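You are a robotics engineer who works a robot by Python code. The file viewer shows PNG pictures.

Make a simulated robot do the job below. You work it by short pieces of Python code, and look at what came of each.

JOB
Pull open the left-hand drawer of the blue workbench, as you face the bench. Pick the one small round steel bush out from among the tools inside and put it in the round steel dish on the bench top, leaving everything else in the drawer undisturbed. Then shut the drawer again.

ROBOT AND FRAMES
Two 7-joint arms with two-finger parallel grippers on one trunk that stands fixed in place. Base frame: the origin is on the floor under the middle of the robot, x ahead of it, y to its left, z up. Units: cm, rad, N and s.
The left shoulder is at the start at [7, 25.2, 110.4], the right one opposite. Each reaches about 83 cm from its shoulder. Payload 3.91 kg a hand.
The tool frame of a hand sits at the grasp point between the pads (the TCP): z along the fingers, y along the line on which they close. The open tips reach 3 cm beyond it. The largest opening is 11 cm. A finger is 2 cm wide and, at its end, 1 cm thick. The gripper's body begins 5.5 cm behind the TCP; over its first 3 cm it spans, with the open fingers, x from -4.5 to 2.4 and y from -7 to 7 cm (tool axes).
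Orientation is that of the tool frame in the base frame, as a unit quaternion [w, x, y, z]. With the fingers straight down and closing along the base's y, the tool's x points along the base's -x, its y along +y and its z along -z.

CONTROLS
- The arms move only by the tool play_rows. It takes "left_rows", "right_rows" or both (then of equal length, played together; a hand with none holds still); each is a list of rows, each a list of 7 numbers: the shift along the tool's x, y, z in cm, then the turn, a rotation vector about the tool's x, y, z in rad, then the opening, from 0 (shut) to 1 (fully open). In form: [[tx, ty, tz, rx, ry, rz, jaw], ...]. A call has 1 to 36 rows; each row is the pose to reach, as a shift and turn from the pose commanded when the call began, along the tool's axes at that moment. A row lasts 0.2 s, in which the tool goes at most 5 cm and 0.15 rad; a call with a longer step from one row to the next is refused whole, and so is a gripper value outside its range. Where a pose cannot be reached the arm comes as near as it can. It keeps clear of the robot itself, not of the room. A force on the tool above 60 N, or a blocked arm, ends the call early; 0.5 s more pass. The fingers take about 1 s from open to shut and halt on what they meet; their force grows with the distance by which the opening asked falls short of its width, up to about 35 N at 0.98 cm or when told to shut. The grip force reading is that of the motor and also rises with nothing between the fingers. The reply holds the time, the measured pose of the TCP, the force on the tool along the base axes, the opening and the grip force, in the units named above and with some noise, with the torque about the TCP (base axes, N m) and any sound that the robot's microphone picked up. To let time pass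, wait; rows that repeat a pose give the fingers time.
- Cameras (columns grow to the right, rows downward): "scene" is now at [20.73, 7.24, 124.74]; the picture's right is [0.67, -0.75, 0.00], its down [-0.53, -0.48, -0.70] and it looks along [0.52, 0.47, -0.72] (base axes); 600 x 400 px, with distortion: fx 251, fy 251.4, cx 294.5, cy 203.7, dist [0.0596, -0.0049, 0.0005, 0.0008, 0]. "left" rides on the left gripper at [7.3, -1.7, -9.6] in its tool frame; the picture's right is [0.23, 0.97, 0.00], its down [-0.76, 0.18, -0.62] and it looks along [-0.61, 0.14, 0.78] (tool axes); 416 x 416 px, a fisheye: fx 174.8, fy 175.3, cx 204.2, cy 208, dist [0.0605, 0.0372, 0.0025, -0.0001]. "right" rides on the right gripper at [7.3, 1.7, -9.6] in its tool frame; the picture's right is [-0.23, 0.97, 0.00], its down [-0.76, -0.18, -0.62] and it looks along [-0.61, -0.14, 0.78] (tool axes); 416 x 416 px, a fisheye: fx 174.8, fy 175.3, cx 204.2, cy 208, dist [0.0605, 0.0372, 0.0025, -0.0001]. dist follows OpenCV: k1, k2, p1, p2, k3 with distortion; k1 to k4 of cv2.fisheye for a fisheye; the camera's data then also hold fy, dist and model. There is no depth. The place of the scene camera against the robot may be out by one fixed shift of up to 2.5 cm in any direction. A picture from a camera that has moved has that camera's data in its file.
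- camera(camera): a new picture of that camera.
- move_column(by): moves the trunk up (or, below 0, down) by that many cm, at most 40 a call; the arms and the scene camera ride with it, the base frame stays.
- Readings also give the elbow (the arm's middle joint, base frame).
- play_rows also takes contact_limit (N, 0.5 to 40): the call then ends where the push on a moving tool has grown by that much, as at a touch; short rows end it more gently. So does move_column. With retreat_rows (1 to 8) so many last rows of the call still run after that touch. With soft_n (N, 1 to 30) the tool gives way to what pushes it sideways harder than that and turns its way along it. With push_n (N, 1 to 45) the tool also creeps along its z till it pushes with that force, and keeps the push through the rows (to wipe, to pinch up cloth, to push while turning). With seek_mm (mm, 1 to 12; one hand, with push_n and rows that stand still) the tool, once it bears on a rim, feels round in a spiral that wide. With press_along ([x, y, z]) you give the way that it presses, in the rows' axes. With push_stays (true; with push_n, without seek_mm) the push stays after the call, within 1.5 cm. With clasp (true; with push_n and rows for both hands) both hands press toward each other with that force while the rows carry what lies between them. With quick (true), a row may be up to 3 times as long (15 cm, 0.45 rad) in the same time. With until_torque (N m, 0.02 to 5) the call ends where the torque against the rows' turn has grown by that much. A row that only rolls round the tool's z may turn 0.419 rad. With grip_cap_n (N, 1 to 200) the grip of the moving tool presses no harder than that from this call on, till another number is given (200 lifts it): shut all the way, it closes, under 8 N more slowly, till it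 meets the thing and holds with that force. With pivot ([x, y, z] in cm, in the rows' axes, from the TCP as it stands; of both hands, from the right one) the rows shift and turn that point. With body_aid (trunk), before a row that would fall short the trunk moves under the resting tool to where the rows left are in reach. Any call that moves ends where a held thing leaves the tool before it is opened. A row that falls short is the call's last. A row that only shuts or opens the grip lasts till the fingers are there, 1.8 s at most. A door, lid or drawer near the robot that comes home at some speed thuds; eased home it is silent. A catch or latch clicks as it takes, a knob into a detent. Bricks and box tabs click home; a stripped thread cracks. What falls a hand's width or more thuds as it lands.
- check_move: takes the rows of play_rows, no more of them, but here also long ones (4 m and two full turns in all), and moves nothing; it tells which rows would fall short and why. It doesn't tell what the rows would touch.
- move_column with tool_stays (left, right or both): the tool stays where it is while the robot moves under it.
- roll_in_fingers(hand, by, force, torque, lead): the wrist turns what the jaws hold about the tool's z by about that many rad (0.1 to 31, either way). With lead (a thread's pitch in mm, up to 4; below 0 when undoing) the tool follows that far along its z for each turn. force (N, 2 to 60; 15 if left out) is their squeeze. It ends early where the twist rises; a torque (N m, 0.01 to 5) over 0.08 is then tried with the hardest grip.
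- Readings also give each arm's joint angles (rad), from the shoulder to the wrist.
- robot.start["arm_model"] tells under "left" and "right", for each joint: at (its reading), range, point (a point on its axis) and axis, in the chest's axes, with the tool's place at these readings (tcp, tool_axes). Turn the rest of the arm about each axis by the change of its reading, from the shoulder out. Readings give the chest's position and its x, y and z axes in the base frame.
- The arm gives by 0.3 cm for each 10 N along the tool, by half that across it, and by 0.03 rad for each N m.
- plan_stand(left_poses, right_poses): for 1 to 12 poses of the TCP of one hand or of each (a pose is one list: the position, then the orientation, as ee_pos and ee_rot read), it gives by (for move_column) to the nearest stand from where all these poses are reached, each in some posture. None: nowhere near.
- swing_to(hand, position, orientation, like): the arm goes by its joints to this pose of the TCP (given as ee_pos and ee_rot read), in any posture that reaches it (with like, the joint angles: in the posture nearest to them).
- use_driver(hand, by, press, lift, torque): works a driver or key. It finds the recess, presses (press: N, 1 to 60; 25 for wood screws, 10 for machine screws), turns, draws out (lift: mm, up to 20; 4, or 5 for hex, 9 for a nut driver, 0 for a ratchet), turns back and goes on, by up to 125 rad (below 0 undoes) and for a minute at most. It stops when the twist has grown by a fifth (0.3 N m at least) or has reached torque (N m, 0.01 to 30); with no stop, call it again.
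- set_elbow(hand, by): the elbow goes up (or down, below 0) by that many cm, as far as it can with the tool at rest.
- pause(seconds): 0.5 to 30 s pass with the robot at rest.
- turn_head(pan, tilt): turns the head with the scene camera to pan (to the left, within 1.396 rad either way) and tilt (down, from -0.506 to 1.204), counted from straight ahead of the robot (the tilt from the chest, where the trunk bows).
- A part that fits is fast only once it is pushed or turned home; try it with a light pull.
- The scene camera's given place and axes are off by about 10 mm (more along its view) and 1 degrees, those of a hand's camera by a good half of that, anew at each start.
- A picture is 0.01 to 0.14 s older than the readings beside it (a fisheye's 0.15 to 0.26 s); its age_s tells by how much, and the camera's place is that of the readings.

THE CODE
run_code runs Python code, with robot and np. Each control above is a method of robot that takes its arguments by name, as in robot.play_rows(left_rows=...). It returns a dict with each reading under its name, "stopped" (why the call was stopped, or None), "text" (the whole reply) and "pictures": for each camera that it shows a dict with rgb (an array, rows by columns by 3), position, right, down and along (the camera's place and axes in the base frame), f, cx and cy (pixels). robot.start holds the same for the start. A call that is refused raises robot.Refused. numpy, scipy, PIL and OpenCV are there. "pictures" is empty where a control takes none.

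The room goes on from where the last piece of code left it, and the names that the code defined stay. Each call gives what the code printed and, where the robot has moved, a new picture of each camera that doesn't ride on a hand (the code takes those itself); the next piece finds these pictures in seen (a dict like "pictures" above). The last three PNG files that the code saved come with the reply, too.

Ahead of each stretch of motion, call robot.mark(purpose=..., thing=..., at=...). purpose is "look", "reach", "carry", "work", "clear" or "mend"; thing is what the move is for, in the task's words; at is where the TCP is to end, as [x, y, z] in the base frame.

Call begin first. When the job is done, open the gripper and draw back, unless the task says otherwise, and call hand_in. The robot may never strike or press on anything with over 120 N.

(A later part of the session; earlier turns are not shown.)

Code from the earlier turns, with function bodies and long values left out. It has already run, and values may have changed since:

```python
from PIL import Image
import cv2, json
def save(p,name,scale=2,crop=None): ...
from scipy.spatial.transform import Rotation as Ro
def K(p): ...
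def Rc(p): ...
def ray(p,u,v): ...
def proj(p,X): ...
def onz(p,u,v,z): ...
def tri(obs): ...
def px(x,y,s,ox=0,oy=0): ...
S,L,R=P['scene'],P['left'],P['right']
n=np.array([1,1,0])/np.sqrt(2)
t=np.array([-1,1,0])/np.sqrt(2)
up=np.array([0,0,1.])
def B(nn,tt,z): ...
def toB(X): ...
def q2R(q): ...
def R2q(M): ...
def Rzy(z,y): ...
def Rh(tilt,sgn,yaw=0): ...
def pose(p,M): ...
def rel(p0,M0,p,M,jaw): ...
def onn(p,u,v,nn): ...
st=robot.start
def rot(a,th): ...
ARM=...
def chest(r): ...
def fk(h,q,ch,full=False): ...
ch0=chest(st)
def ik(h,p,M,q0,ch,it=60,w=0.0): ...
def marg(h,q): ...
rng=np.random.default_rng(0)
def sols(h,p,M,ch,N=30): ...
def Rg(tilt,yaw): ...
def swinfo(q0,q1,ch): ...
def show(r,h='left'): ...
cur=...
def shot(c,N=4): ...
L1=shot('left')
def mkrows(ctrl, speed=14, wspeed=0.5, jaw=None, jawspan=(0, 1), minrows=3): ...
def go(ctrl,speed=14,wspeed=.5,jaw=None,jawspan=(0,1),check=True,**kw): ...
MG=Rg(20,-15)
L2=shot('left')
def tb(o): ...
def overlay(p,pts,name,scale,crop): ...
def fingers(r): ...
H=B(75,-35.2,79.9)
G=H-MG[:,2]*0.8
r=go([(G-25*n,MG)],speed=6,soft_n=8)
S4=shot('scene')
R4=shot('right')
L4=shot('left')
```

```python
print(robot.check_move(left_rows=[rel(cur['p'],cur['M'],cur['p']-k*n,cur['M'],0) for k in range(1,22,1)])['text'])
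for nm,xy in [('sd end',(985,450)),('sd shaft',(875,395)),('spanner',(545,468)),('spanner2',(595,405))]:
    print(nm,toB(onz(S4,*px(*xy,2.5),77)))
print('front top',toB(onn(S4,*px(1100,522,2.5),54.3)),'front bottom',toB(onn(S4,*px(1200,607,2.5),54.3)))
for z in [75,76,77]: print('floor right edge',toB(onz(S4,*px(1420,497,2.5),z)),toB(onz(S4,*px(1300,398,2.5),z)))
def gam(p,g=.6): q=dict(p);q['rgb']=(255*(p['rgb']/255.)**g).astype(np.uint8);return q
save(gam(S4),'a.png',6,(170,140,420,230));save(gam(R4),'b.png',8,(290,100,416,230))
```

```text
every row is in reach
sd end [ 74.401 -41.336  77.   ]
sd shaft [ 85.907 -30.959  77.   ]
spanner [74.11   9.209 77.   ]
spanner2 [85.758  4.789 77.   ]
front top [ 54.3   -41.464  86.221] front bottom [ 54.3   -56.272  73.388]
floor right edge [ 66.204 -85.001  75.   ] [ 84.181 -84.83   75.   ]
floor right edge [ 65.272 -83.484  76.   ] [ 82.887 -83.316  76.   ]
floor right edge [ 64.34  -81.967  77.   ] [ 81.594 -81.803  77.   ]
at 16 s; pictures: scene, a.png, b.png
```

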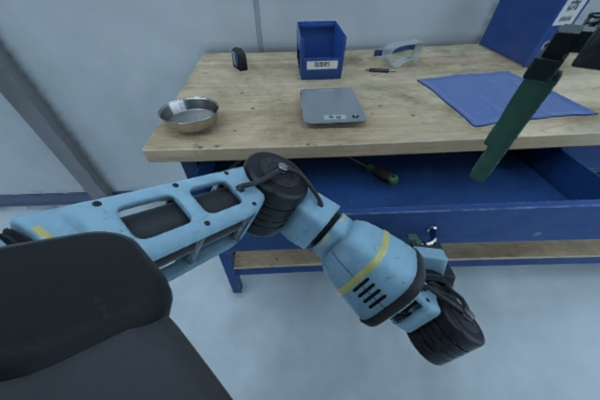

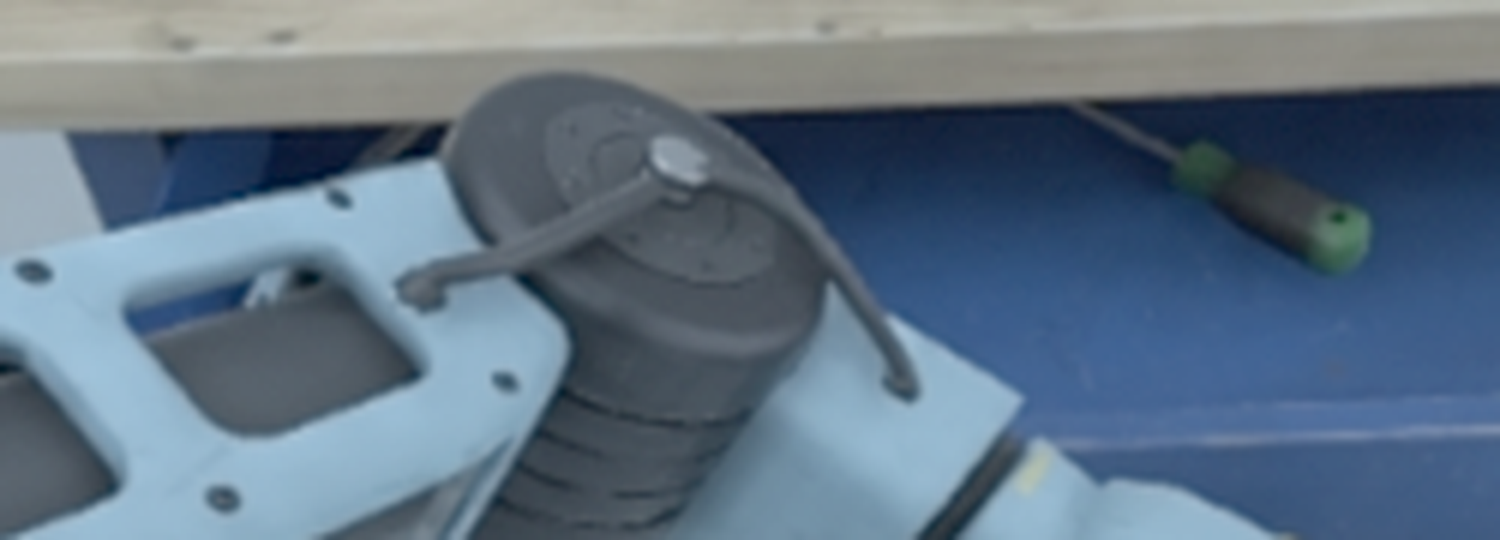

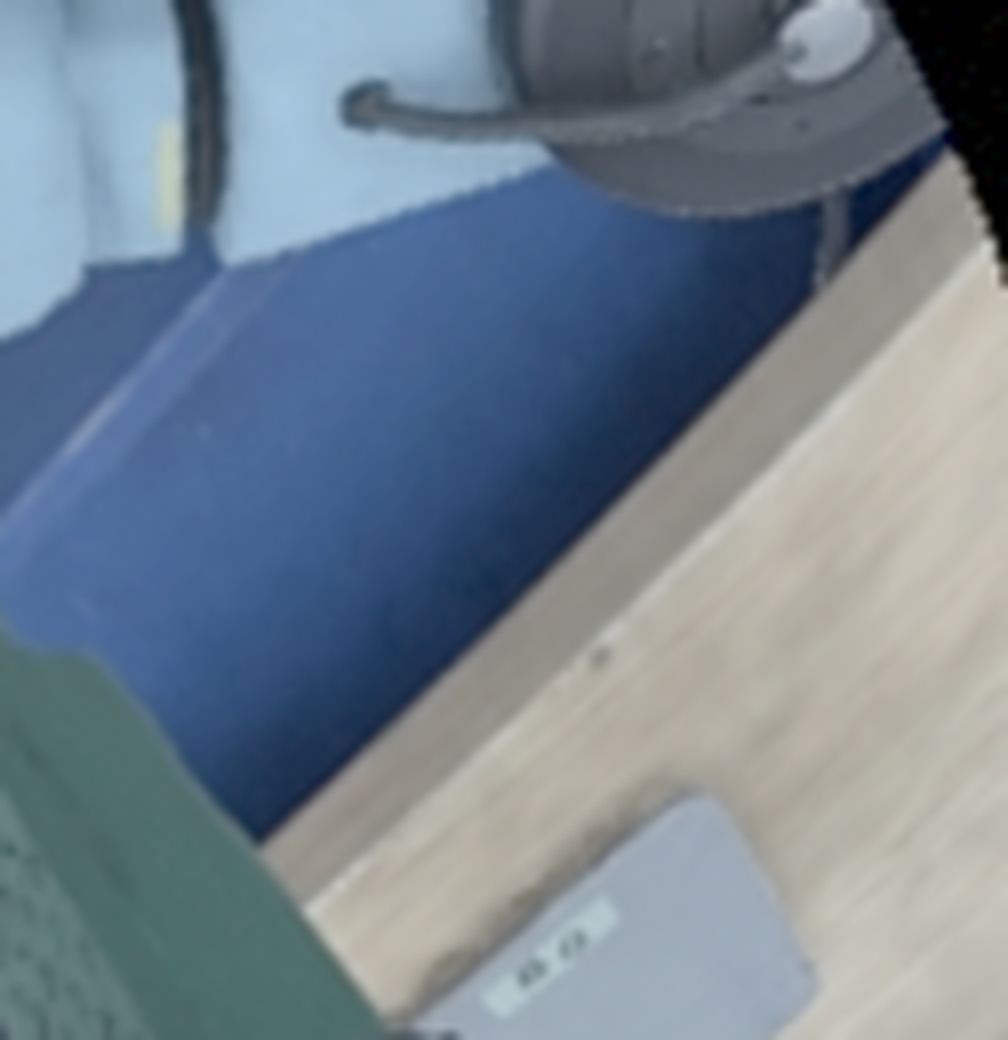

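```python
def selfmotion(q,p,M,ch,lim=False):
    old=ARM['left']['rng'].copy()
    if not lim: ARM['left']['rng']=np.array([[-9,9.]]*7)
    out=[]
    q0,e=ik('left',p,M,q,ch)
    for sg in (1,-1):
        qq=q0.copy();prev=None;seq=[]
        for i in range(14):
            pp,MM,pts,axs=fk('left',qq,ch,True);J=np.vstack([np.cross(axs,pp-pts).T/30,axs.T])
            v=np.linalg.svd(J)[2][-1]
            if prev is None: v*=sg*np.sign(v[2])
            elif v@prev<0: v=-v
            prev=v;qq,e=ik('left',p,M,qq+.2*v,ch);seq.append(qq.copy())
        out=seq[::-1]+[q0] if sg==1 else out+seq
    ARM['left']['rng']=old
    return out
qn=np.array(r['left_joint angles'])
for k in [5,10,15,20]:
    print('pull +',k,'front n',54.3-k)
    for q in selfmotion(qn,cur['p']-k*n,cur['M'],ch0)[::2]:
        f=fk('left',q,ch0,True)[2]
        if marg('left',q)>-.2: print('  ',q.round(2),round(marg('left',q),2),'elbow',toB(f[3]).round(0),'wrist',toB(f[5]).round(0))
```

```text
pull + 5 front n 49.3
   [ 0.65 -0.37 -0.47  1.58 -1.3  -1.13 -0.41] 0.04 elbow [18. -1. 80.] wrist [ 27. -30.  86.]
   [ 0.76 -0.19 -0.66  1.58 -1.13 -1.34 -0.33] 0.21 elbow [24. -0. 80.] wrist [ 27. -30.  86.]
   [ 0.9  -0.05 -0.86  1.58 -0.94 -1.52 -0.22] 0.35 elbow [30. -0. 80.] wrist [ 27. -30.  86.]
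   [ 1.05  0.06 -1.06  1.58 -0.75 -1.68 -0.09] 0.33 elbow [35. -1. 82.] wrist [ 27. -30.  86.]
   [ 1.22  0.13 -1.27  1.58 -0.54 -1.79  0.07] 0.21 elbow [40. -2. 86.] wrist [ 27. -30.  86.]
   [ 1.39  0.17 -1.49  1.58 -0.32 -1.87  0.25] 0.13 elbow [43. -4. 89.] wrist [ 27. -30.  86.]
   [ 1.56  0.16 -1.69  1.58 -0.1  -1.91  0.43] 0.1 elbow [45. -6. 93.] wrist [ 27. -30.  86.]
   [ 1.73  0.12 -1.9   1.58  0.13 -1.91  0.62] 0.1 elbow [46. -8. 98.] wrist [ 27. -30.  86.]
   [ 1.88  0.05 -2.1   1.58  0.36 -1.86  0.81] 0.15 elbow [ 45. -11. 102.] wrist [ 27. -30.  86.]
   [ 2.03 -0.05 -2.29  1.58  0.59 -1.77  0.99] 0.23 elbow [ 43. -13. 107.] wrist [ 27. -30.  86.]
   [ 2.16 -0.19 -2.48  1.58  0.8  -1.64  1.15] 0.09 elbow [ 40. -16. 111.] wrist [ 27. -30.  86.]
   [ 2.27 -0.36 -2.66  1.58  1.   -1.47  1.28] -0.1 elbow [ 35. -18. 114.] wrist [ 27. -30.  86.]
pull + 10 front n 44.3
   [ 0.58 -0.4  -0.57  1.59 -1.38 -1.2  -0.37] 0.0 elbow [16. -1. 81.] wrist [ 22. -30.  86.]
   [ 0.71 -0.24 -0.75  1.59 -1.2  -1.41 -0.3 ] 0.16 elbow [22. -0. 80.] wrist [ 22. -30.  86.]
   [ 0.86 -0.1  -0.94  1.59 -1.01 -1.6  -0.21] 0.3 elbow [28. -0. 80.] wrist [ 22. -30.  86.]
   [ 1.03 -0.01 -1.13  1.59 -0.8  -1.77 -0.08] 0.24 elbow [33. -2. 82.] wrist [ 22. -30.  86.]
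   [ 1.2   0.06 -1.33  1.59 -0.58 -1.89  0.08] 0.12 elbow [37. -3. 85.] wrist [ 22. -30.  86.]
   [ 1.37  0.08 -1.52  1.59 -0.35 -1.97  0.25] 0.03 elbow [40. -5. 89.] wrist [ 22. -30.  86.]
   [ 1.53  0.07 -1.71  1.59 -0.11 -2.01  0.44] -0.01 elbow [42. -8. 92.] wrist [ 22. -30.  86.]
   [ 1.69  0.03 -1.9   1.59  0.14 -2.01  0.64] -0.0 elbow [ 43. -10.  97.] wrist [ 22. -30.  86.]
   [ 1.85 -0.03 -2.07  1.59  0.38 -1.97  0.83] 0.04 elbow [ 43. -12. 101.] wrist [ 22. -30.  86.]
   [ 1.99 -0.13 -2.25  1.59  0.62 -1.87  1.01] 0.13 elbow [ 41. -15. 106.] wrist [ 22. -30.  86.]
   [ 2.13 -0.26 -2.43  1.59  0.84 -1.74  1.16] 0.14 elbow [ 38. -17. 110.] wrist [ 22. -30.  86.]
   [ 2.26 -0.43 -2.6   1.59  1.05 -1.56  1.29] -0.03 elbow [ 33. -19. 113.] wrist [ 22. -30.  86.]
pull + 15 front n 39.3
   [ 0.51 -0.44 -0.67  1.57 -1.47 -1.26 -0.31] -0.03 elbow [13. -0. 81.] wrist [ 17. -30.  86.]
   [ 0.66 -0.29 -0.84  1.57 -1.27 -1.48 -0.27] 0.11 elbow [19. -0. 80.] wrist [ 17. -30.  86.]
   [ 0.83 -0.17 -1.02  1.57 -1.07 -1.68 -0.18] 0.23 elbow [25. -1. 80.] wrist [ 17. -30.  86.]
   [ 1.   -0.08 -1.2   1.57 -0.85 -1.85 -0.06] 0.16 elbow [30. -3. 82.] wrist [ 17. -30.  86.]
   [ 1.17 -0.03 -1.38  1.57 -0.62 -1.98  0.09] 0.03 elbow [35. -5. 84.] wrist [ 17. -30.  86.]
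   [ 1.34 -0.02 -1.56  1.57 -0.38 -2.06  0.26] -0.06 elbow [38. -7. 88.] wrist [ 17. -30.  86.]
   [ 1.5  -0.03 -1.73  1.57 -0.12 -2.11  0.46] -0.1 elbow [39. -9. 92.] wrist [ 17. -30.  86.]
   [ 1.65 -0.07 -1.9   1.57  0.14 -2.1   0.65] -0.1 elbow [ 40. -12.  96.] wrist [ 17. -30.  86.]
   [ 1.8  -0.13 -2.06  1.57  0.4  -2.06  0.85] -0.05 elbow [ 40. -14. 100.] wrist [ 17. -30.  86.]
   [ 1.95 -0.22 -2.22  1.57  0.65 -1.96  1.03] 0.04 elbow [ 38. -16. 104.] wrist [ 17. -30.  86.]
   [ 2.1  -0.35 -2.38  1.57  0.88 -1.83  1.18] 0.05 elbow [ 35. -18. 109.] wrist [ 17. -30.  86.]
   [ 2.23 -0.5  -2.53  1.57  1.1  -1.65  1.3 ] -0.1 elbow [ 31. -20. 112.] wrist [ 17. -30.  86.]
pull + 20 front n 34.3
   [ 0.45 -0.48 -0.76  1.53 -1.55 -1.33 -0.25] -0.08 elbow [11.  0. 82.] wrist [ 12. -30.  86.]
   [ 0.62 -0.34 -0.92  1.53 -1.34 -1.54 -0.23] 0.06 elbow [17. -0. 80.] wrist [ 12. -30.  86.]
   [ 0.79 -0.24 -1.09  1.53 -1.13 -1.74 -0.16] 0.16 elbow [22. -2. 80.] wrist [ 12. -30.  86.]
   [ 0.97 -0.17 -1.27  1.53 -0.9  -1.91 -0.05] 0.09 elbow [28. -4. 82.] wrist [ 12. -30.  86.]
   [ 1.14 -0.13 -1.44  1.53 -0.66 -2.05  0.1 ] -0.04 elbow [31. -6. 84.] wrist [ 12. -30.  86.]
   [ 1.31 -0.12 -1.6   1.53 -0.4  -2.14  0.27] -0.13 elbow [34. -9. 87.] wrist [ 12. -30.  86.]
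   [ 1.46 -0.14 -1.75  1.53 -0.13 -2.18  0.47] -0.17 elbow [ 36. -11.  91.] wrist [ 12. -30.  86.]
   [ 1.61 -0.18 -1.9   1.53  0.14 -2.18  0.67] -0.17 elbow [ 37. -13.  95.] wrist [ 12. -30.  86.]
   [ 1.76 -0.24 -2.05  1.53  0.41 -2.13  0.86] -0.13 elbow [ 36. -16.  99.] wrist [ 12. -30.  86.]
   [ 1.9  -0.32 -2.19  1.53  0.67 -2.04  1.04] -0.04 elbow [ 35. -18. 103.] wrist [ 12. -30.  86.]
   [ 2.05 -0.44 -2.34  1.53  0.92 -1.9   1.18] -0.04 elbow [ 32. -19. 107.] wrist [ 12. -30.  86.]
   [ 2.2  -0.58 -2.48  1.53  1.15 -1.73  1.29] -0.18 elbow [ 28. -20. 111.] wrist [ 12. -30.  86.]
at 16 s; pictures: none, as the robot has not moved
```

```python
tgt=cur['p']-15*n
robot.mark(purpose='work',thing='left-hand drawer',at=[float(x) for x in tgt])
r=go([(tgt,cur['M'])],speed=4,contact_limit=10)
print(r['text'][:200])
S5=shot('scene');R5=shot('right');L5=shot('left')
save(gam(S5,.75),'a.png',2.5);save(gam(R5,.75),'b.png',2.5);save(L5,'c.png',2)
```

```text
None | pos [49.17, -0.21, 80.24] B [ 34.62 -34.92  80.24] F [4.3, 0.7, 0.1] T [-0.08, -0.19, 0.15] open 1.14 grip 35.4 
 q [1.887, -0.178, -2.147, 1.573, 0.539, -2.009, 0.951] elbow [38.26, 16.7, 102.47] chest [5.26, 0.15, 111.38] clock 23.0 []
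clock: 23.0
left_ee_pos: [49.17, -0.21, 80.24]
left_ee_rot: [0.318, 0.377, 0.722, 0.486]
left_contact_force: [4.3, 0.7, 0.1]
left_wrist_torque: [-0.08, -0.19, 0.15]
left_opening: 1.14
left_finger_forc
at 23 s; pictures: scene, a.png, b.png, c.png
```

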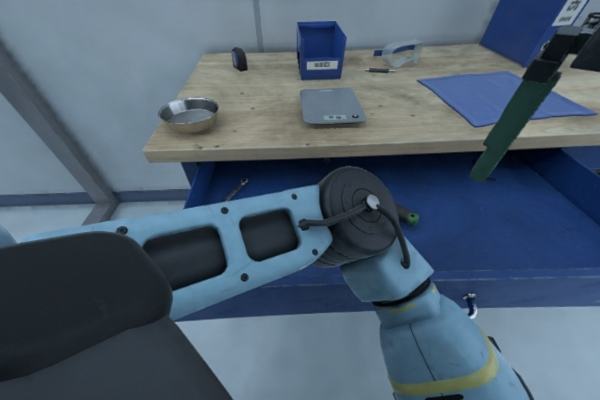

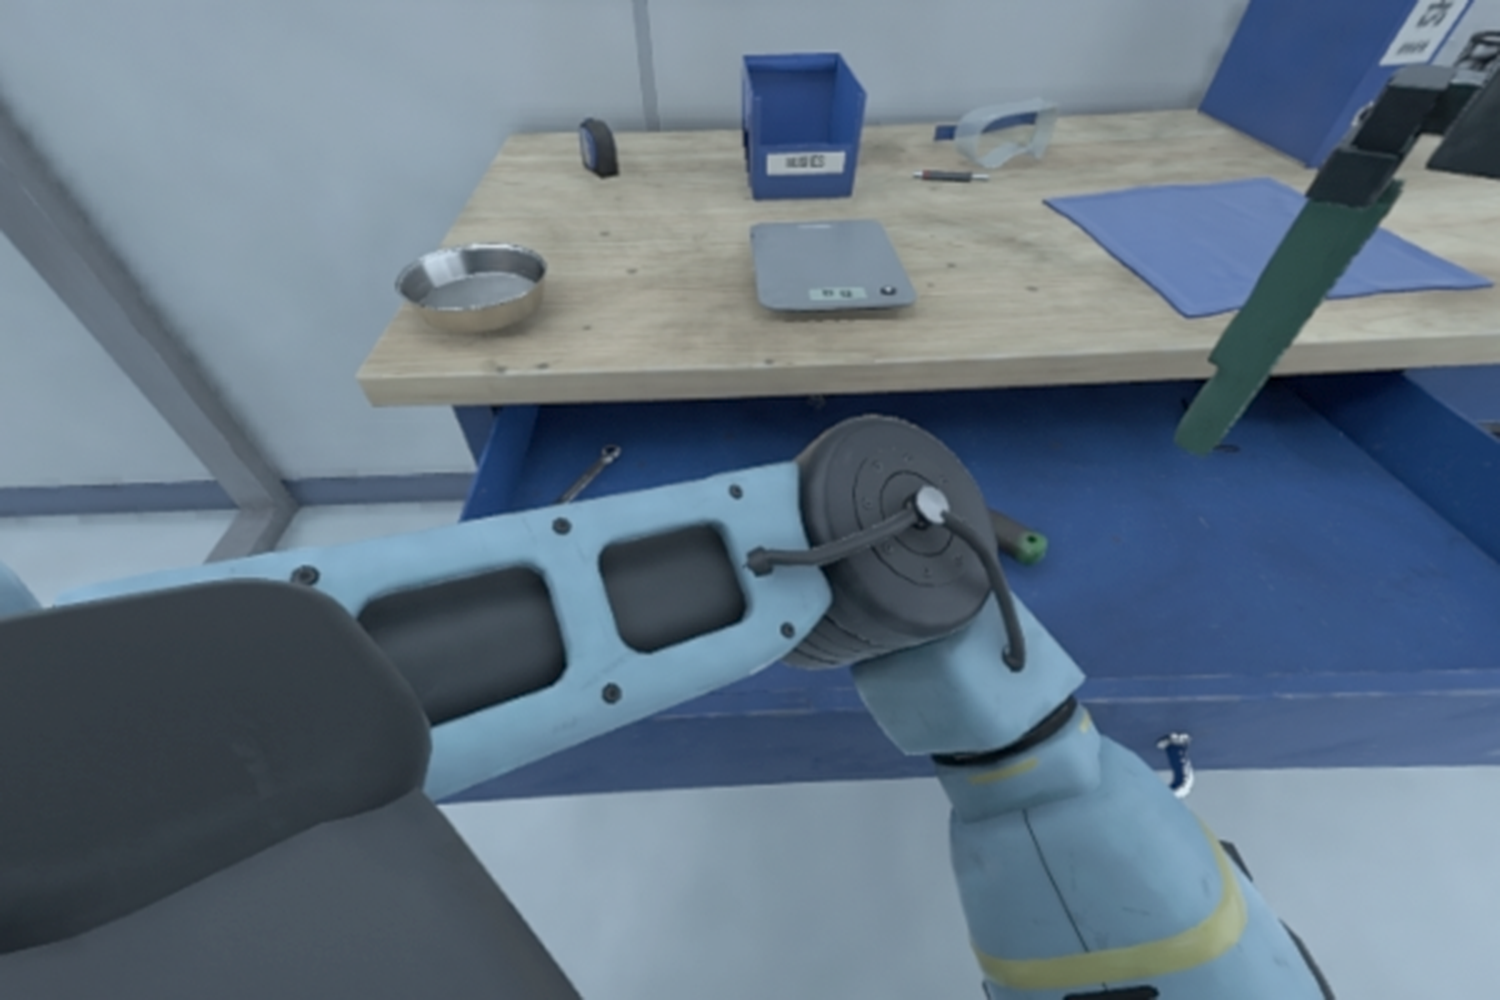

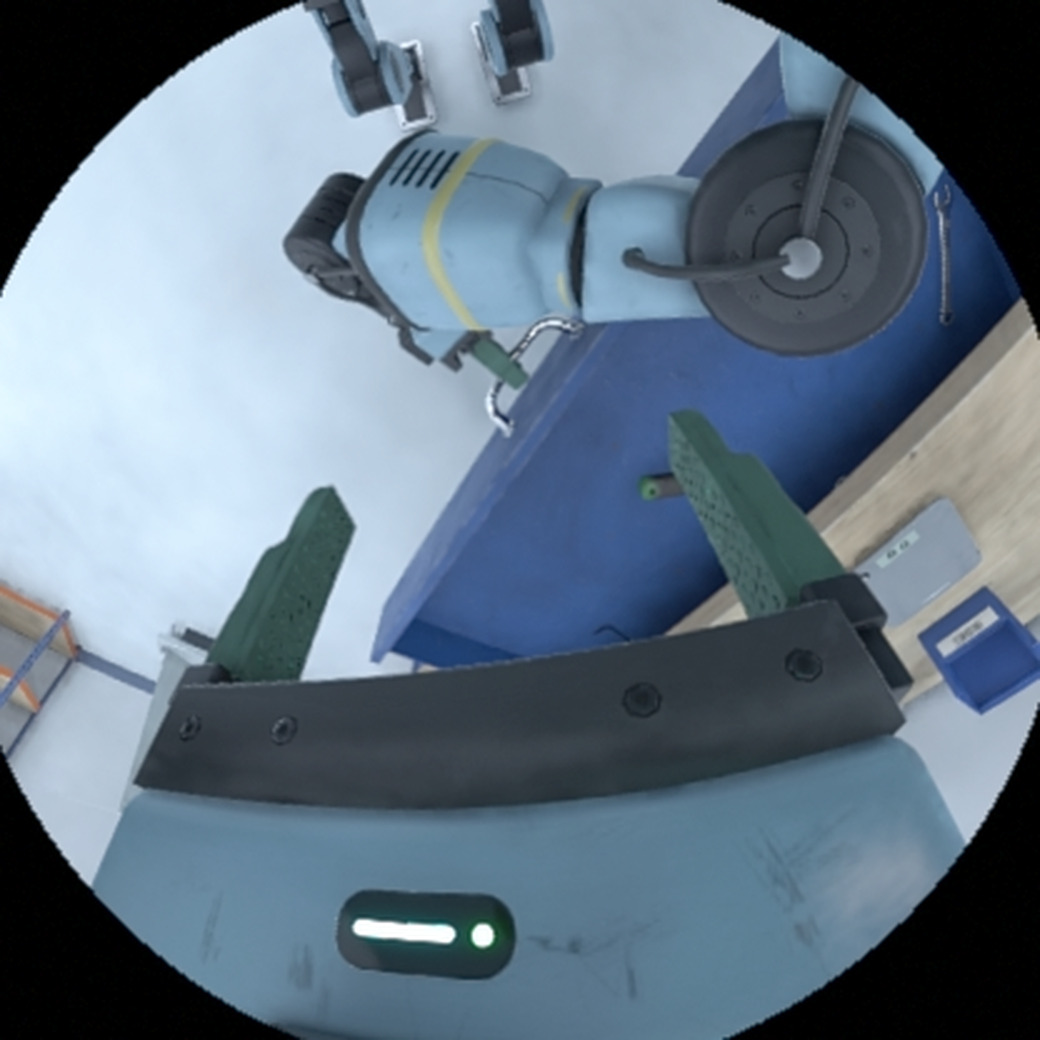

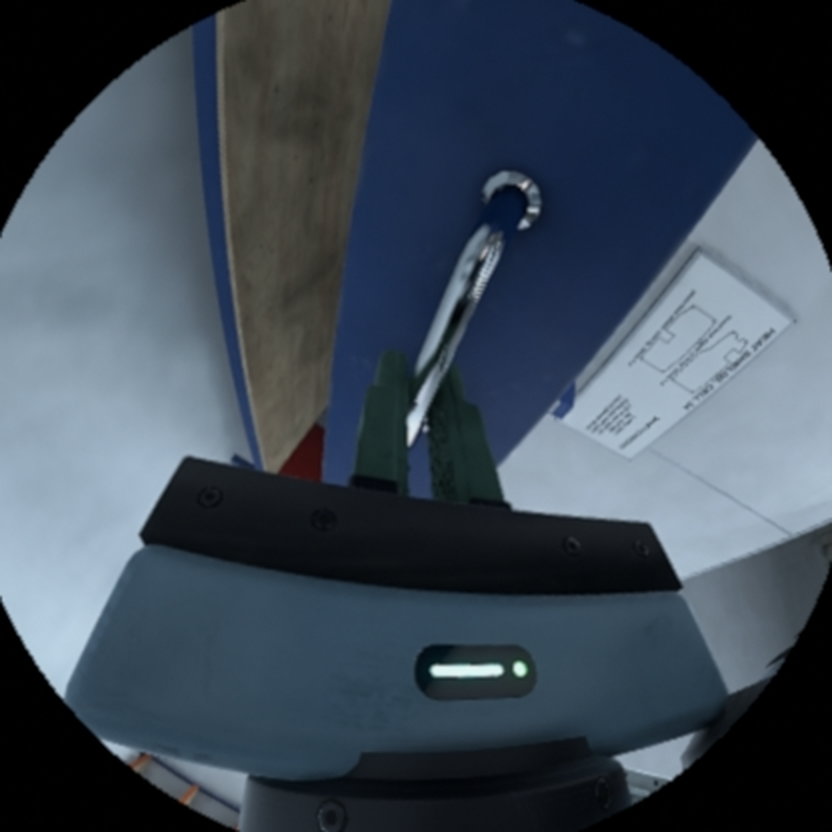

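```python
S5=shot('scene',10);R5=shot('right',10)
save(gam(S5,.5),'a.png',16,(300,145,360,185));save(gam(R5,.5),'b.png',16,(315,170,360,215))
print(tb([(S5,*px(815,402,2.5)),(R5,*px(840,481,2.5))]))
print('ring',tb([(S5,*px(610,453,2.5)),(R5,*px(946,318,2.5))]))
print('sd',tb([(S5,*px(1033,541,2.5)),(R5,*px(650,490,2.5))]))
print('hex',tb([(S5,*px(1238,449,2.5)),(R5,*px(596,632,2.5))]))
for z in [74,75,76,77]: print(z,toB(onz(S5,*px(815,405,2.5),z)),toB(onz(R5,*px(840,481,2.5),z)))
print(robot.check_move(left_rows=[rel(cur['p'],cur['M'],cur['p']-k*n,cur['M'],0) for k in range(1,22,1)])['text'])
```

```text
(array([ 82.54, -22.62,  78.71]), [0.07, 0.07])
ring (array([76.69,  2.21, 76.95]), [0.13, 0.13])
sd (array([ 57.45, -39.02,  80.68]), [0.15, 0.15])
hex (array([ 67.82, -63.02,  82.02]), [0.41, 0.41])
74 [ 88.393 -23.855  74.   ] [ 88.182 -22.615  74.   ]
75 [ 87.044 -23.574  75.   ] [ 86.96  -22.621  75.   ]
76 [ 85.695 -23.293  76.   ] [ 85.738 -22.627  76.   ]
77 [ 84.346 -23.011  77.   ] [ 84.516 -22.633  77.   ]
left hand would fall short: row 4, 5, 6, 7, 8, 9, 10, 11, 12, 13, 14, 15, 16, 17, 18, 19, 20, 21 (row 4: the arm would meet the robot's body; short by 0.7 cm and 0.0 rad; no clear posture reaches the last pose from here; it does with the tool turned by [-0.122, -0.122, -0.489] rad about the base axes; with body_aid the robot looks for a place from which the rows are in reach)
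at 23 s; pictures: scene, a.png, b.png
```

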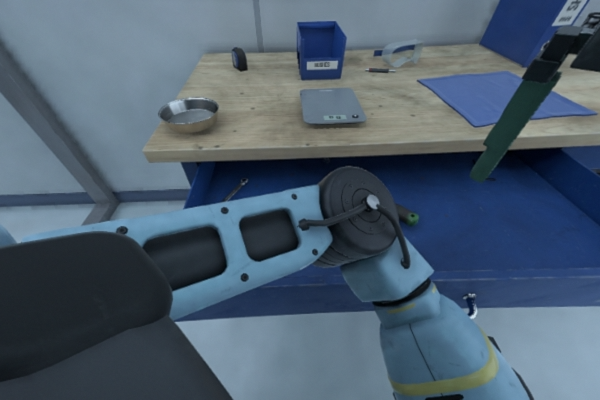

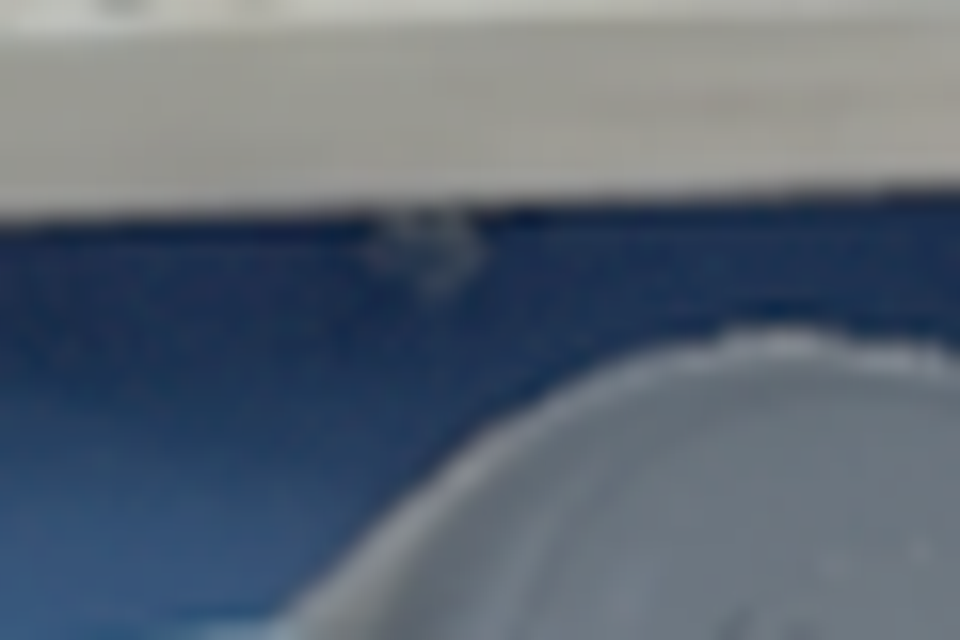

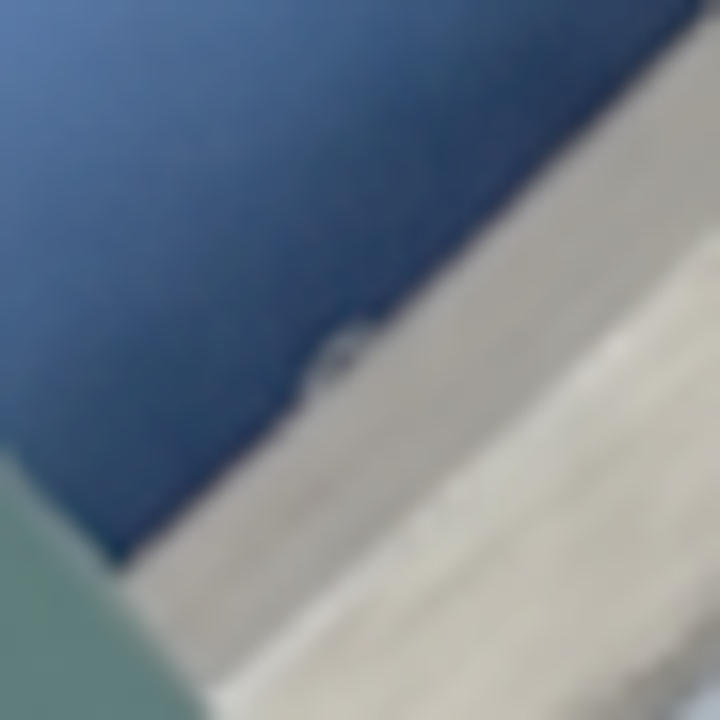

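```python
def topdown(p,z,nr,tr,res=8,dn=0):
    nn=np.arange(nr[1],nr[0],-1/res);tt=np.arange(tr[1],tr[0],-1/res)
    T,N=np.meshgrid(tt,nn);X=(N.ravel()[:,None]+dn)*n+T.ravel()[:,None]*t+z*up
    uv=proj(p,X).reshape(N.shape+(2,)).astype(np.float32)
    return cv2.remap(p['rgb'],uv[...,0],uv[...,1],cv2.INTER_CUBIC)
def grid(im,nr,tr,res,step=10):
    im=im.copy()
    for a in range(int(np.ceil(nr[0]/step)*step),int(nr[1]),step):
        y=int((nr[1]-a)*res);cv2.line(im,(0,y),(12,y),(255,255,0),1);cv2.putText(im,str(a),(14,y+4),0,.4,(255,255,0))
    for a in range(int(np.ceil(tr[0]/step)*step),int(tr[1]),step):
        x=int((tr[1]-a)*res);cv2.line(im,(x,0),(x,12),(255,255,0),1);cv2.putText(im,str(a),(x-10,24),0,.4,(255,255,0))
    return im
nr=(38,95);tr=(-88,18)
ims=[grid(topdown(gam(p,.55),76,nr,tr,7,dn),nr,tr,7) for p,dn in [(S4,15),(R4,15),(S5,0),(R5,0)]]
Image.fromarray(np.vstack([np.hstack(ims[:2]),np.hstack(ims[2:])])).save('a.png')
```

```text
at 23 s; pictures: a.png
```

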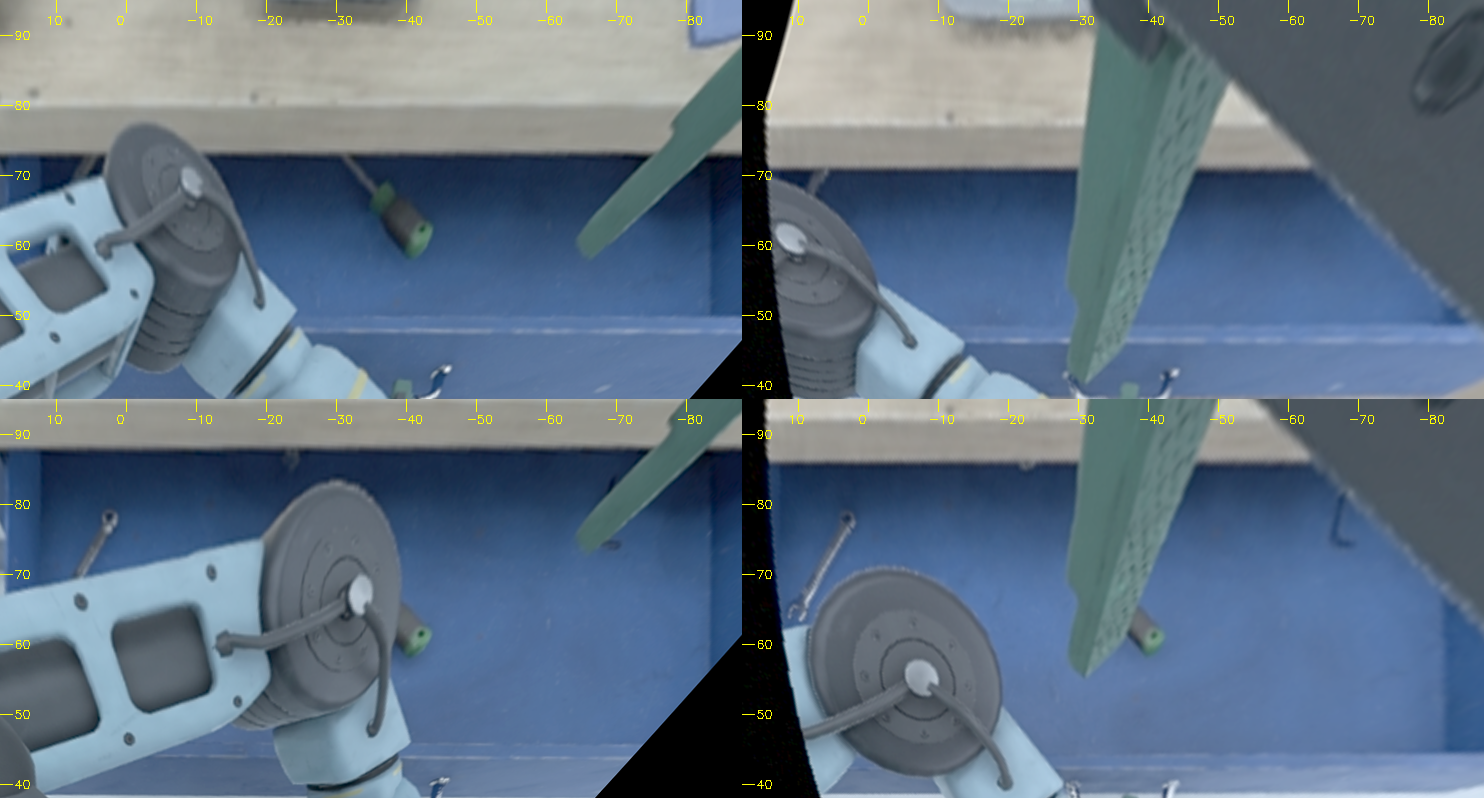

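```python
rl=r
qn=np.array(r['left_joint angles']);ch=chest(r)
F=fk('left',qn,ch,True)[2]
def segd(a,b,c,d):
    u=np.linspace(0,1,40)[:,None];A=a+(b-a)*u;C=c+(d-c)*u
    return np.linalg.norm(A[:,None]-C[None],axis=2).min()
pr=np.array(r['right_ee_pos']);Mr=q2R(r['right_ee_rot'])
camoff=Mr.T@(R5['position']-pr);camR=Mr.T@Rc(R5)
def vcam(p,M,ref=R5,off=camoff,RR=camR):
    q=dict(ref);q['position']=p+M@off;A=M@RR;q['right'],q['down'],q['along']=A.T;return q
pts=[B(a,b,76.5) for a,b in [(45,10),(45,0),(55,10),(55,0),(65,3),(86,-23),(70,-23)]]
for pb,rv in [((45,-35,114),(0,0,0)),((46,-38,114),(.3,0,.3)),((48,-40,114),(.4,-.1,.4)),((50,-42,112),(.5,-.1,.5)),((48,-42,114),(.5,0,.6))]:
    p=B(*pb);M=Ro.from_rotvec(rv).as_matrix()@Mr;c=vcam(p,M)
    print(pb,rv,'cam',toB(c['position']).round(0),[round(min(segd(c['position'],x,F[1],F[3]),segd(c['position'],x,F[3],F[5]))) for x in pts],proj(c,pts).round(0).tolist())
    print('   ',robot.check_move(right_rows=[rel(pr,Mr,p,M,1)])['text'])
for dy in [-15,-25]:
    rows=[rel(cur['p'],cur['M'],cur['p']-k*n,cur['M']@Ro.from_rotvec([0,np.radians(dy*min(1,k/12)),0]).as_matrix(),0) for k in range(1,21)]
    print(dy,robot.check_move(left_rows=rows)['text'])
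print('back edge',toB(onz(S,*px(512,133,2.5),89.7)))
```

```text
(45, -35, 114) (0, 0, 0) cam [ 41. -29. 124.] [4, 4, 8, 8, 11, 20, 17] [[315.0, -40.0], [289.0, -6.0], [344.0, -6.0], [320.0, 25.0], [352.0, 47.0], [331.0, 163.0], [302.0, 133.0]]
    right hand would fall short: row 1 (row 1: the arm would meet the robot's body; short by 2.1 cm and 0.0 rad; the last pose is in reach with the trunk moved by 10.0 cm; with body_aid the robot looks for a place from which the rows are in reach)
(46, -38, 114) (0.3, 0, 0.3) cam [ 39. -36. 123.] [2, 4, 7, 8, 11, 23, 20] [[291.0, 6.0], [266.0, 24.0], [305.0, 39.0], [283.0, 57.0], [302.0, 81.0], [272.0, 175.0], [252.0, 144.0]]
    every row is in reach
(48, -40, 114) (0.4, -0.1, 0.4) cam [ 39. -38. 122.] [3, 6, 7, 9, 12, 24, 21] [[289.0, -9.0], [263.0, 5.0], [299.0, 28.0], [275.0, 42.0], [291.0, 69.0], [253.0, 160.0], [236.0, 127.0]]
    every row is in reach
(50, -42, 112) (0.5, -0.1, 0.5) cam [ 40. -42. 119.] [5, 8, 9, 11, 14, 26, 23] [[287.0, -5.0], [261.0, 5.0], [292.0, 32.0], [270.0, 43.0], [282.0, 71.0], [240.0, 160.0], [226.0, 125.0]]
    right hand would fall short: row 1 (row 1: joint 7 at its end (1 is at the shoulder); short by 0.8 cm and 0.017 rad; no clear posture reaches the last pose from here; it does with the tool turned by [0.506, -0.122, -0.087] rad about the base axes; with body_aid the robot looks for a place from which the rows are in reach)
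(48, -42, 114) (0.5, 0, 0.6) cam [ 39. -43. 122.] [4, 7, 8, 11, 14, 27, 23] [[281.0, 35.0], [259.0, 42.0], [285.0, 67.0], [265.0, 75.0], [275.0, 101.0], [232.0, 180.0], [221.0, 146.0]]
    right hand would fall short: row 1 (row 1: joint 7 at its end (1 is at the shoulder); short by 2.1 cm and 0.07 rad; no clear posture reaches the last pose from here; it does with the tool turned by [0.279, -0.367, -0.227] rad about the base axes; with body_aid the robot looks for a place from which the rows are in reach)
-15 left hand would fall short: row 6, 7, 8, 9, 10, 11, 12, 13, 14, 15, 16, 17, 18, 19, 20 (row 6: the arm would meet the robot's body; short by 0.9 cm and 0.017 rad; no clear posture reaches the last pose from here; it does with the tool turned by [0.0, -0.227, -0.14] rad about the base axes; with body_aid the robot looks for a place from which the rows are in reach)
-25 left hand would fall short: row 10, 11, 12, 13, 14, 15, 16, 17, 18, 19, 20 (row 10: the arm would meet the robot's body; short by 1.1 cm and 0.035 rad; another posture of the arm reaches the last pose; with body_aid the robot looks for a place from which the rows are in reach)
back edge [149.16   23.221  89.7  ]
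at 23 s; pictures: scene
```

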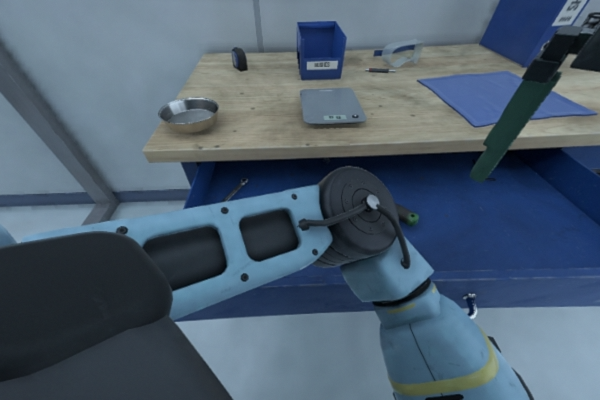

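```python
def Rd(yawdeg,tilt=0,tdir=0):
    M=Ro.from_rotvec([0,0,np.radians(yawdeg)]).as_matrix()@np.diag([-1.,1,-1])
    h=np.array([np.cos(np.radians(tdir)),np.sin(np.radians(tdir)),0])
    return Ro.from_rotvec(np.cross(-up,h)*np.radians(tilt)).as_matrix()@M
z=cur['M'][:,2]
for way in [[(cur['p']-4.5*z,cur['M']),(B(31,-25,93),Rg(35,-25)),(B(50,-5,94),Rd(-20,20,45))],
            [(cur['p']-4.5*z,Rg(20,-22)),(B(31,-20,92),Rg(25,-35)),(B(50,-5,92),Rd(-20,35,45))]]:
    print(robot.check_move(left_rows=[rel(cur['p'],cur['M'],p,M,.35) for p,M in way])['text'])
qr=np.array(rl['right_joint angles']);res=[]
for i in range(1500):
    pb=(rng.uniform(42,62),rng.uniform(-52,-34),rng.uniform(104,122));rv=rng.uniform([-.1,-.4,0],[.6,.5,1.2])
    p=B(*pb);M=Ro.from_rotvec(rv).as_matrix()@Mr;c=vcam(p,M)
    uv=proj(c,pts)
    if np.linalg.norm(uv-[206,208],axis=1).max()>195: continue
    cl=min(segd(c['position'],x,F[1],F[3]) for x in pts[:3])
    if cl<7: continue
    q,e=ik('right',p,M,qr,ch)
    if e>1e-3 or marg('right',q)<.12 or q[3]<.5: continue
    res.append((np.linalg.norm(p-pr)+15*np.linalg.norm(rv),np.round(pb,0),rv.round(2),round(cl,1),q.round(2),uv.round(0).tolist()))
for x in sorted(res,key=lambda x:x[0])[:8]: print(x)
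```

```text
left hand would fall short: row 1, 3 (row 1: the arm would meet the robot's body; short by 1.3 cm and 0.0 rad; another posture of the arm reaches the last pose; with body_aid the robot looks for a place from which the rows are in reach)
left hand would fall short: row 2, 3 (row 2: the arm would meet the robot's body; short by 4.9 cm and 0.052 rad; the last pose is in reach with the trunk moved by 5.0 cm; with body_aid the robot looks for a place from which the rows are in reach)
at 23 s; pictures: scene
```

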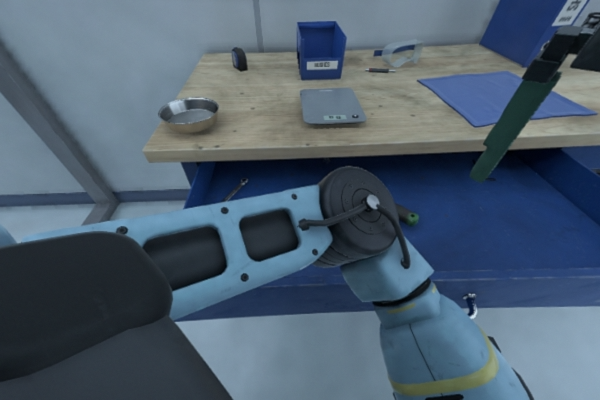

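```python
pts=[B(a,b,76.5) for a,b in [(48,8),(46,0),(55,10),(55,0),(65,3),(86,-23),(70,-23)]]
res=[];cnt=[0,0,0]
for i in range(8000):
    pb=(rng.uniform(36,62),rng.uniform(-62,-34),rng.uniform(98,126));rv=rng.uniform([-.1,-.5,-.3],[.9,.6,1.2])
    p=B(*pb);M=Ro.from_rotvec(rv).as_matrix()@Mr
    if np.linalg.norm(p-19*M[:,2]-[7,-25.2,110.4])>62: continue
    c=vcam(p,M);uv=proj(c,pts);cnt[0]+=1
    if np.linalg.norm(uv-[206,208],axis=1).max()>200: continue
    cl=min(segd(c['position'],x,F[1],F[3]) for x in pts[:3]);cnt[1]+=1
    if cl<6: continue
    q,e=ik('right',p,M,qr,ch);cnt[2]+=1
    if e>1e-3 or marg('right',q)<.05: continue
    res.append((round(np.linalg.norm(p-pr)+15*np.linalg.norm(rv),1),np.round(pb,0),rv.round(2),round(cl,1),q.round(2),uv.round(0).tolist()))
print(cnt)
for x in sorted(res,key=lambda x:x[0])[:8]+sorted(res,key=lambda x:-x[3])[:5]:
    print(x);print('    ',robot.check_move(right_rows=[rel(pr,Mr,B(*x[1]),Ro.from_rotvec(x[2]).as_matrix()@Mr,1)])['text'][:110])
```

```text
[1610, 500, 254]
(np.float64(26.7), array([ 41., -40., 104.]), array([0.44, 0.23, 0.34]), np.float64(6.7), array([ 2.09,  0.11, -1.2 ,  0.95, -1.29,  1.77, -2.56]), [[294.0, 67.0], [277.0, 74.0], [306.0, 85.0], [290.0, 101.0], [306.0, 123.0], [283.0, 218.0], [266.0, 189.0]])
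     every row is in reach
(np.float64(26.8), array([ 37., -37.,  99.]), array([0.28, 0.52, 0.16]), np.float64(6.9), array([ 2.04,  0.08, -1.29,  0.96, -1.18,  1.92, -2.3 ]), [[319.0, 92.0], [303.0, 103.0], [336.0, 106.0], [324.0, 128.0], [346.0, 147.0], [340.0, 256.0], [316.0, 229.0]])
     every row is in reach
(np.float64(26.9), array([ 45., -38., 103.]), array([ 0.44,  0.25, -0.  ]), np.float64(6.5), array([ 2.09,  0.02, -1.21,  0.87, -1.32,  1.67, -2.24]), [[257.0, 21.0], [240.0, 36.0], [278.0, 35.0], [266.0, 60.0], [294.0, 77.0], [301.0, 187.0], [272.0, 162.0]])
     every row is in reach
(np.float64(27.3), array([ 41., -42., 103.]), array([ 0.4 ,  0.4 , -0.06]), np.float64(7.0), array([ 2.1 ,  0.08, -1.23,  0.8 , -1.22,  1.82, -2.24]), [[271.0, 42.0], [257.0, 55.0], [291.0, 53.0], [283.0, 75.0], [309.0, 89.0], [325.0, 192.0], [296.0, 169.0]])
     every row is in reach
(np.float64(27.5), array([ 41., -37., 104.]), array([0.58, 0.44, 0.25]), np.float64(6.3), array([ 2.04,  0.05, -1.15,  0.85, -1.14,  1.8 , -2.45]), [[255.0, 93.0], [239.0, 102.0], [269.0, 107.0], [257.0, 125.0], [277.0, 142.0], [275.0, 239.0], [251.0, 214.0]])
     every row is in reach
(np.float64(27.5), array([ 37., -41., 108.]), array([ 0.49, -0.33,  0.66]), np.float64(6.3), array([ 2.06,  0.44, -1.1 ,  1.59, -1.49,  1.46, -2.67]), [[319.0, 51.0], [300.0, 50.0], [318.0, 72.0], [296.0, 80.0], [298.0, 104.0], [238.0, 170.0], [235.0, 143.0]])
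     every row is in reach
(np.float64(27.6), array([ 37., -36., 103.]), array([ 0.8 , -0.01,  0.47]), np.float64(7.1), array([ 1.86,  0.4 , -1.05,  1.55, -1.29,  1.39, -2.52]), [[244.0, 67.0], [228.0, 72.0], [252.0, 85.0], [235.0, 100.0], [247.0, 121.0], [220.0, 206.0], [206.0, 183.0]])
     every row is in reach
(np.float64(27.7), array([ 44., -39., 104.]), array([0.41, 0.2 , 0.43]), np.float64(6.7), array([ 2.13, -0.01, -1.22,  0.8 , -1.34,  1.77, -2.69]), [[300.0, 68.0], [281.0, 72.0], [311.0, 88.0], [292.0, 102.0], [307.0, 127.0], [274.0, 222.0], [258.0, 190.0]])
     every row is in reach
(np.float64(37.8), array([ 40., -48., 100.]), array([0.82, 0.31, 0.09]), np.float64(11.4), array([ 1.93,  0.24, -1.07,  0.81, -1.13,  1.66, -2.62]), [[229.0, 49.0], [218.0, 57.0], [243.0, 62.0], [237.0, 78.0], [255.0, 95.0], [268.0, 184.0], [246.0, 162.0]])
     every row is in reach
(np.float64(37.0), array([ 41., -47., 100.]), array([0.79, 0.23, 0.04]), np.float64(11.1), array([ 1.92,  0.25, -1.09,  0.91, -1.19,  1.55, -2.53]), [[228.0, 26.0], [215.0, 35.0], [243.0, 40.0], [236.0, 58.0], [256.0, 75.0], [269.0, 170.0], [246.0, 147.0]])
     every row is in reach
(np.float64(34.6), array([ 39., -44.,  98.]), array([ 0.47, -0.12,  0.66]), np.float64(11.1), array([ 1.95,  0.36, -1.2 ,  1.35, -1.47,  1.49, -2.84]), [[341.0, 77.0], [325.0, 76.0], [340.0, 98.0], [320.0, 108.0], [321.0, 133.0], [261.0, 207.0], [261.0, 179.0]])
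     every row is in reach
(np.float64(36.2), array([ 37., -46., 101.]), array([ 0.81,  0.53, -0.02]), np.float64(10.6), array([ 1.89,  0.3 , -1.07,  0.93, -1.01,  1.73, -2.38]), [[226.0, 82.0], [217.0, 92.0], [241.0, 91.0], [238.0, 108.0], [258.0, 119.0], [286.0, 204.0], [261.0, 186.0]])
     every row is in reach
(np.float64(33.2), array([ 36., -43., 101.]), array([ 0.74, -0.03,  0.58]), np.float64(10.3), array([ 1.87,  0.44, -1.06,  1.39, -1.26,  1.49, -2.81]), [[274.0, 74.0], [260.0, 77.0], [278.0, 92.0], [262.0, 104.0], [268.0, 125.0], [231.0, 204.0], [224.0, 179.0]])
     every row is in reach
at 23 s; pictures: scene
```

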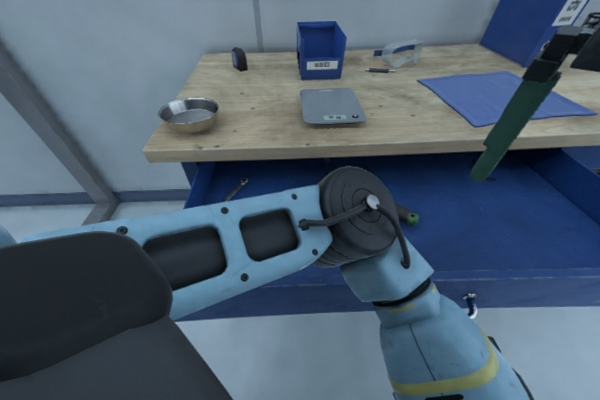

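```python
for pb,rv in [((38,-52,104),(.75,0,.4)),((37,-54,104),(.7,0,.4)),((40,-52,106),(.75,-.05,.35))]:
    p=B(*pb);M=Ro.from_rotvec(rv).as_matrix()@Mr;c=vcam(p,M);q,e=ik('right',p,M,qr,ch)
    print(pb,rv,toB(c['position']).round(0),[round(min(segd(c['position'],x,F[1],F[3]),segd(c['position'],x,F[3],F[5]))) for x in pts],proj(c,pts).round(0).tolist(),q.round(2),round(e,4))
    rr=rel(pr,Mr,p,M,1)
    for way in [[(cur['p']-4.5*z,cur['M']),(B(31,-25,93),Rg(35,-25)),(B(50,-5,94),Rd(-20,10,45))],
                [(cur['p']-k*n,cur['M']@Ro.from_rotvec([0,np.radians(-20*min(1,k/12)),0]).as_matrix()) for k in [3,6,9,12,15,18]]]:
        print('   ',robot.check_move(left_rows=[[0,0,0,0,0,0,0]]+[rel(cur['p'],cur['M'],a,b,0) for a,b in way],right_rows=[rr]*(len(way)+1))['text'][:200])
```

```text
(38, -52, 104) (0.75, 0, 0.4) [ 28. -53. 111.] [7, 9, 9, 12, 15, 28, 25] [[271.0, 38.0], [258.0, 41.0], [278.0, 55.0], [265.0, 68.0], [274.0, 89.0], [251.0, 171.0], [241.0, 143.0]] [ 1.99  0.35 -1.05  0.94 -1.24  1.63 -2.92] 0.0
    left hand would fall short: row 2 (row 2: the arm would meet the robot's body; short by 1.3 cm and 0.0 rad; another posture of the arm reaches the last pose; with body_aid the robot looks for a place 
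    left hand would fall short: row 4, 5, 6, 7 (row 4: the arm would meet the robot's body; short by 2.4 cm and 0.07 rad; another posture of the arm reaches the last pose; with body_aid the robot looks fo
(37, -54, 104) (0.7, 0, 0.4) [ 27. -55. 111.] [8, 9, 9, 12, 15, 29, 25] [[284.0, 39.0], [271.0, 42.0], [290.0, 56.0], [277.0, 68.0], [285.0, 89.0], [261.0, 170.0], [252.0, 142.0]] [ 2.02  0.36 -1.07  0.89 -1.26  1.67 -2.96] 0.0
    left hand would fall short: row 2 (row 2: the arm would meet the robot's body; short by 1.3 cm and 0.0 rad; another posture of the arm reaches the last pose; with body_aid the robot looks for a place 
    left hand would fall short: row 4, 5, 6, 7 (row 4: the arm would meet the robot's body; short by 2.4 cm and 0.07 rad; another posture of the arm reaches the last pose; with body_aid the robot looks fo
(40, -52, 106) (0.75, -0.05, 0.35) [ 30. -53. 113.] [7, 9, 9, 12, 15, 28, 25] [[264.0, 17.0], [250.0, 21.0], [272.0, 36.0], [258.0, 49.0], [269.0, 71.0], [247.0, 156.0], [235.0, 128.0]] [ 2.03  0.31 -1.04  0.88 -1.27  1.59 -2.88] 0.0001
    left hand would fall short: row 2 (row 2: the arm would meet the robot's body; short by 1.3 cm and 0.0 rad; another posture of the arm reaches the last pose; with body_aid the robot looks for a place 
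    left hand would fall short: row 4, 5, 6, 7 (row 4: the arm would meet the robot's body; short by 2.4 cm and 0.07 rad; another posture of the arm reaches the last pose; with body_aid the robot looks fo
at 23 s; pictures: scene
```

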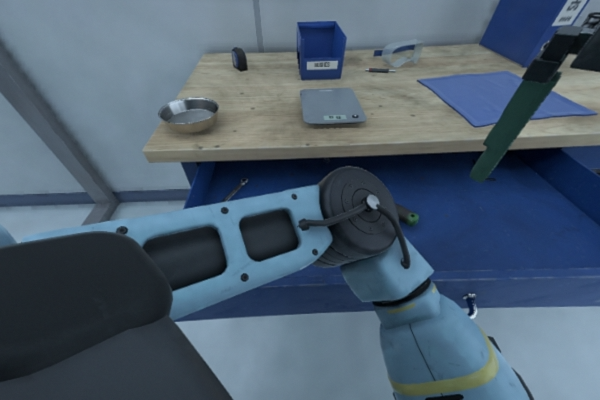

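```python
pR=B(38,-52,104);MR=Ro.from_rotvec([.72,0.03,.33]).as_matrix()@Mr
keep=cur;cur=dict(p=pr,M=Mr,jaw=1.0);rows=mkrows([(pR,MR)],speed=14,wspeed=.5);cur=keep
c=robot.check_move(right_rows=rows)['text'];print(c)
if 'every' in c:
    robot.mark(purpose='clear',thing='room for the left arm at the left-hand drawer',at=[float(x) for x in pR])
    r=robot.play_rows(right_rows=rows);show(r,'right');show(r)
    R6=shot('right',10);S6=shot('scene')
    save(gam(R6,.7),'a.png',2.5);save(gam(R6,.55),'b.png',6,(190,20,340,210))
    print(robot.check_move(left_rows=[rel(cur['p'],cur['M'],cur['p']-k*n,cur['M'],0) for k in range(1,22,1)])['text'])
```

```text
every row is in reach
None | pos [63.7, -10.11, 104.16] B [ 37.89 -52.19 104.16] F [-0.6, 0.4, 0.0] T [0.0, -0.01, -0.03] open 10.97 grip 0.0 
 q [2.046, 0.365, -1.154, 0.937, -1.173, 1.602, -2.85] elbow [39.0, -34.44, 110.08] chest [5.4, 0.07, 111.26] clock 26.0 []
None | pos [49.15, -0.23, 80.24] B [ 34.59 -34.92  80.24] F [3.5, 2.4, 0.5] T [-0.13, -0.15, 0.07] open 1.14 grip 35.8 
 q [1.89, -0.178, -2.145, 1.578, 0.541, -2.009, 0.949] elbow [38.26, 16.7, 102.47] chest [5.4, 0.07, 111.26] clock 26.0 []
left hand would fall short: row 4, 5, 6, 7, 8, 9, 10, 11, 12, 13, 14, 15, 16, 17, 18, 19, 20, 21 (row 4: the arm would meet the robot's body; short by 0.7 cm and 0.0 rad; no clear posture reaches the last pose from here; it does with the tool turned by [-0.122, -0.122, -0.489] rad about the base axes; with body_aid the robot looks for a place from which the rows are in reach)
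at 26 s; pictures: scene, a.png, b.png
```

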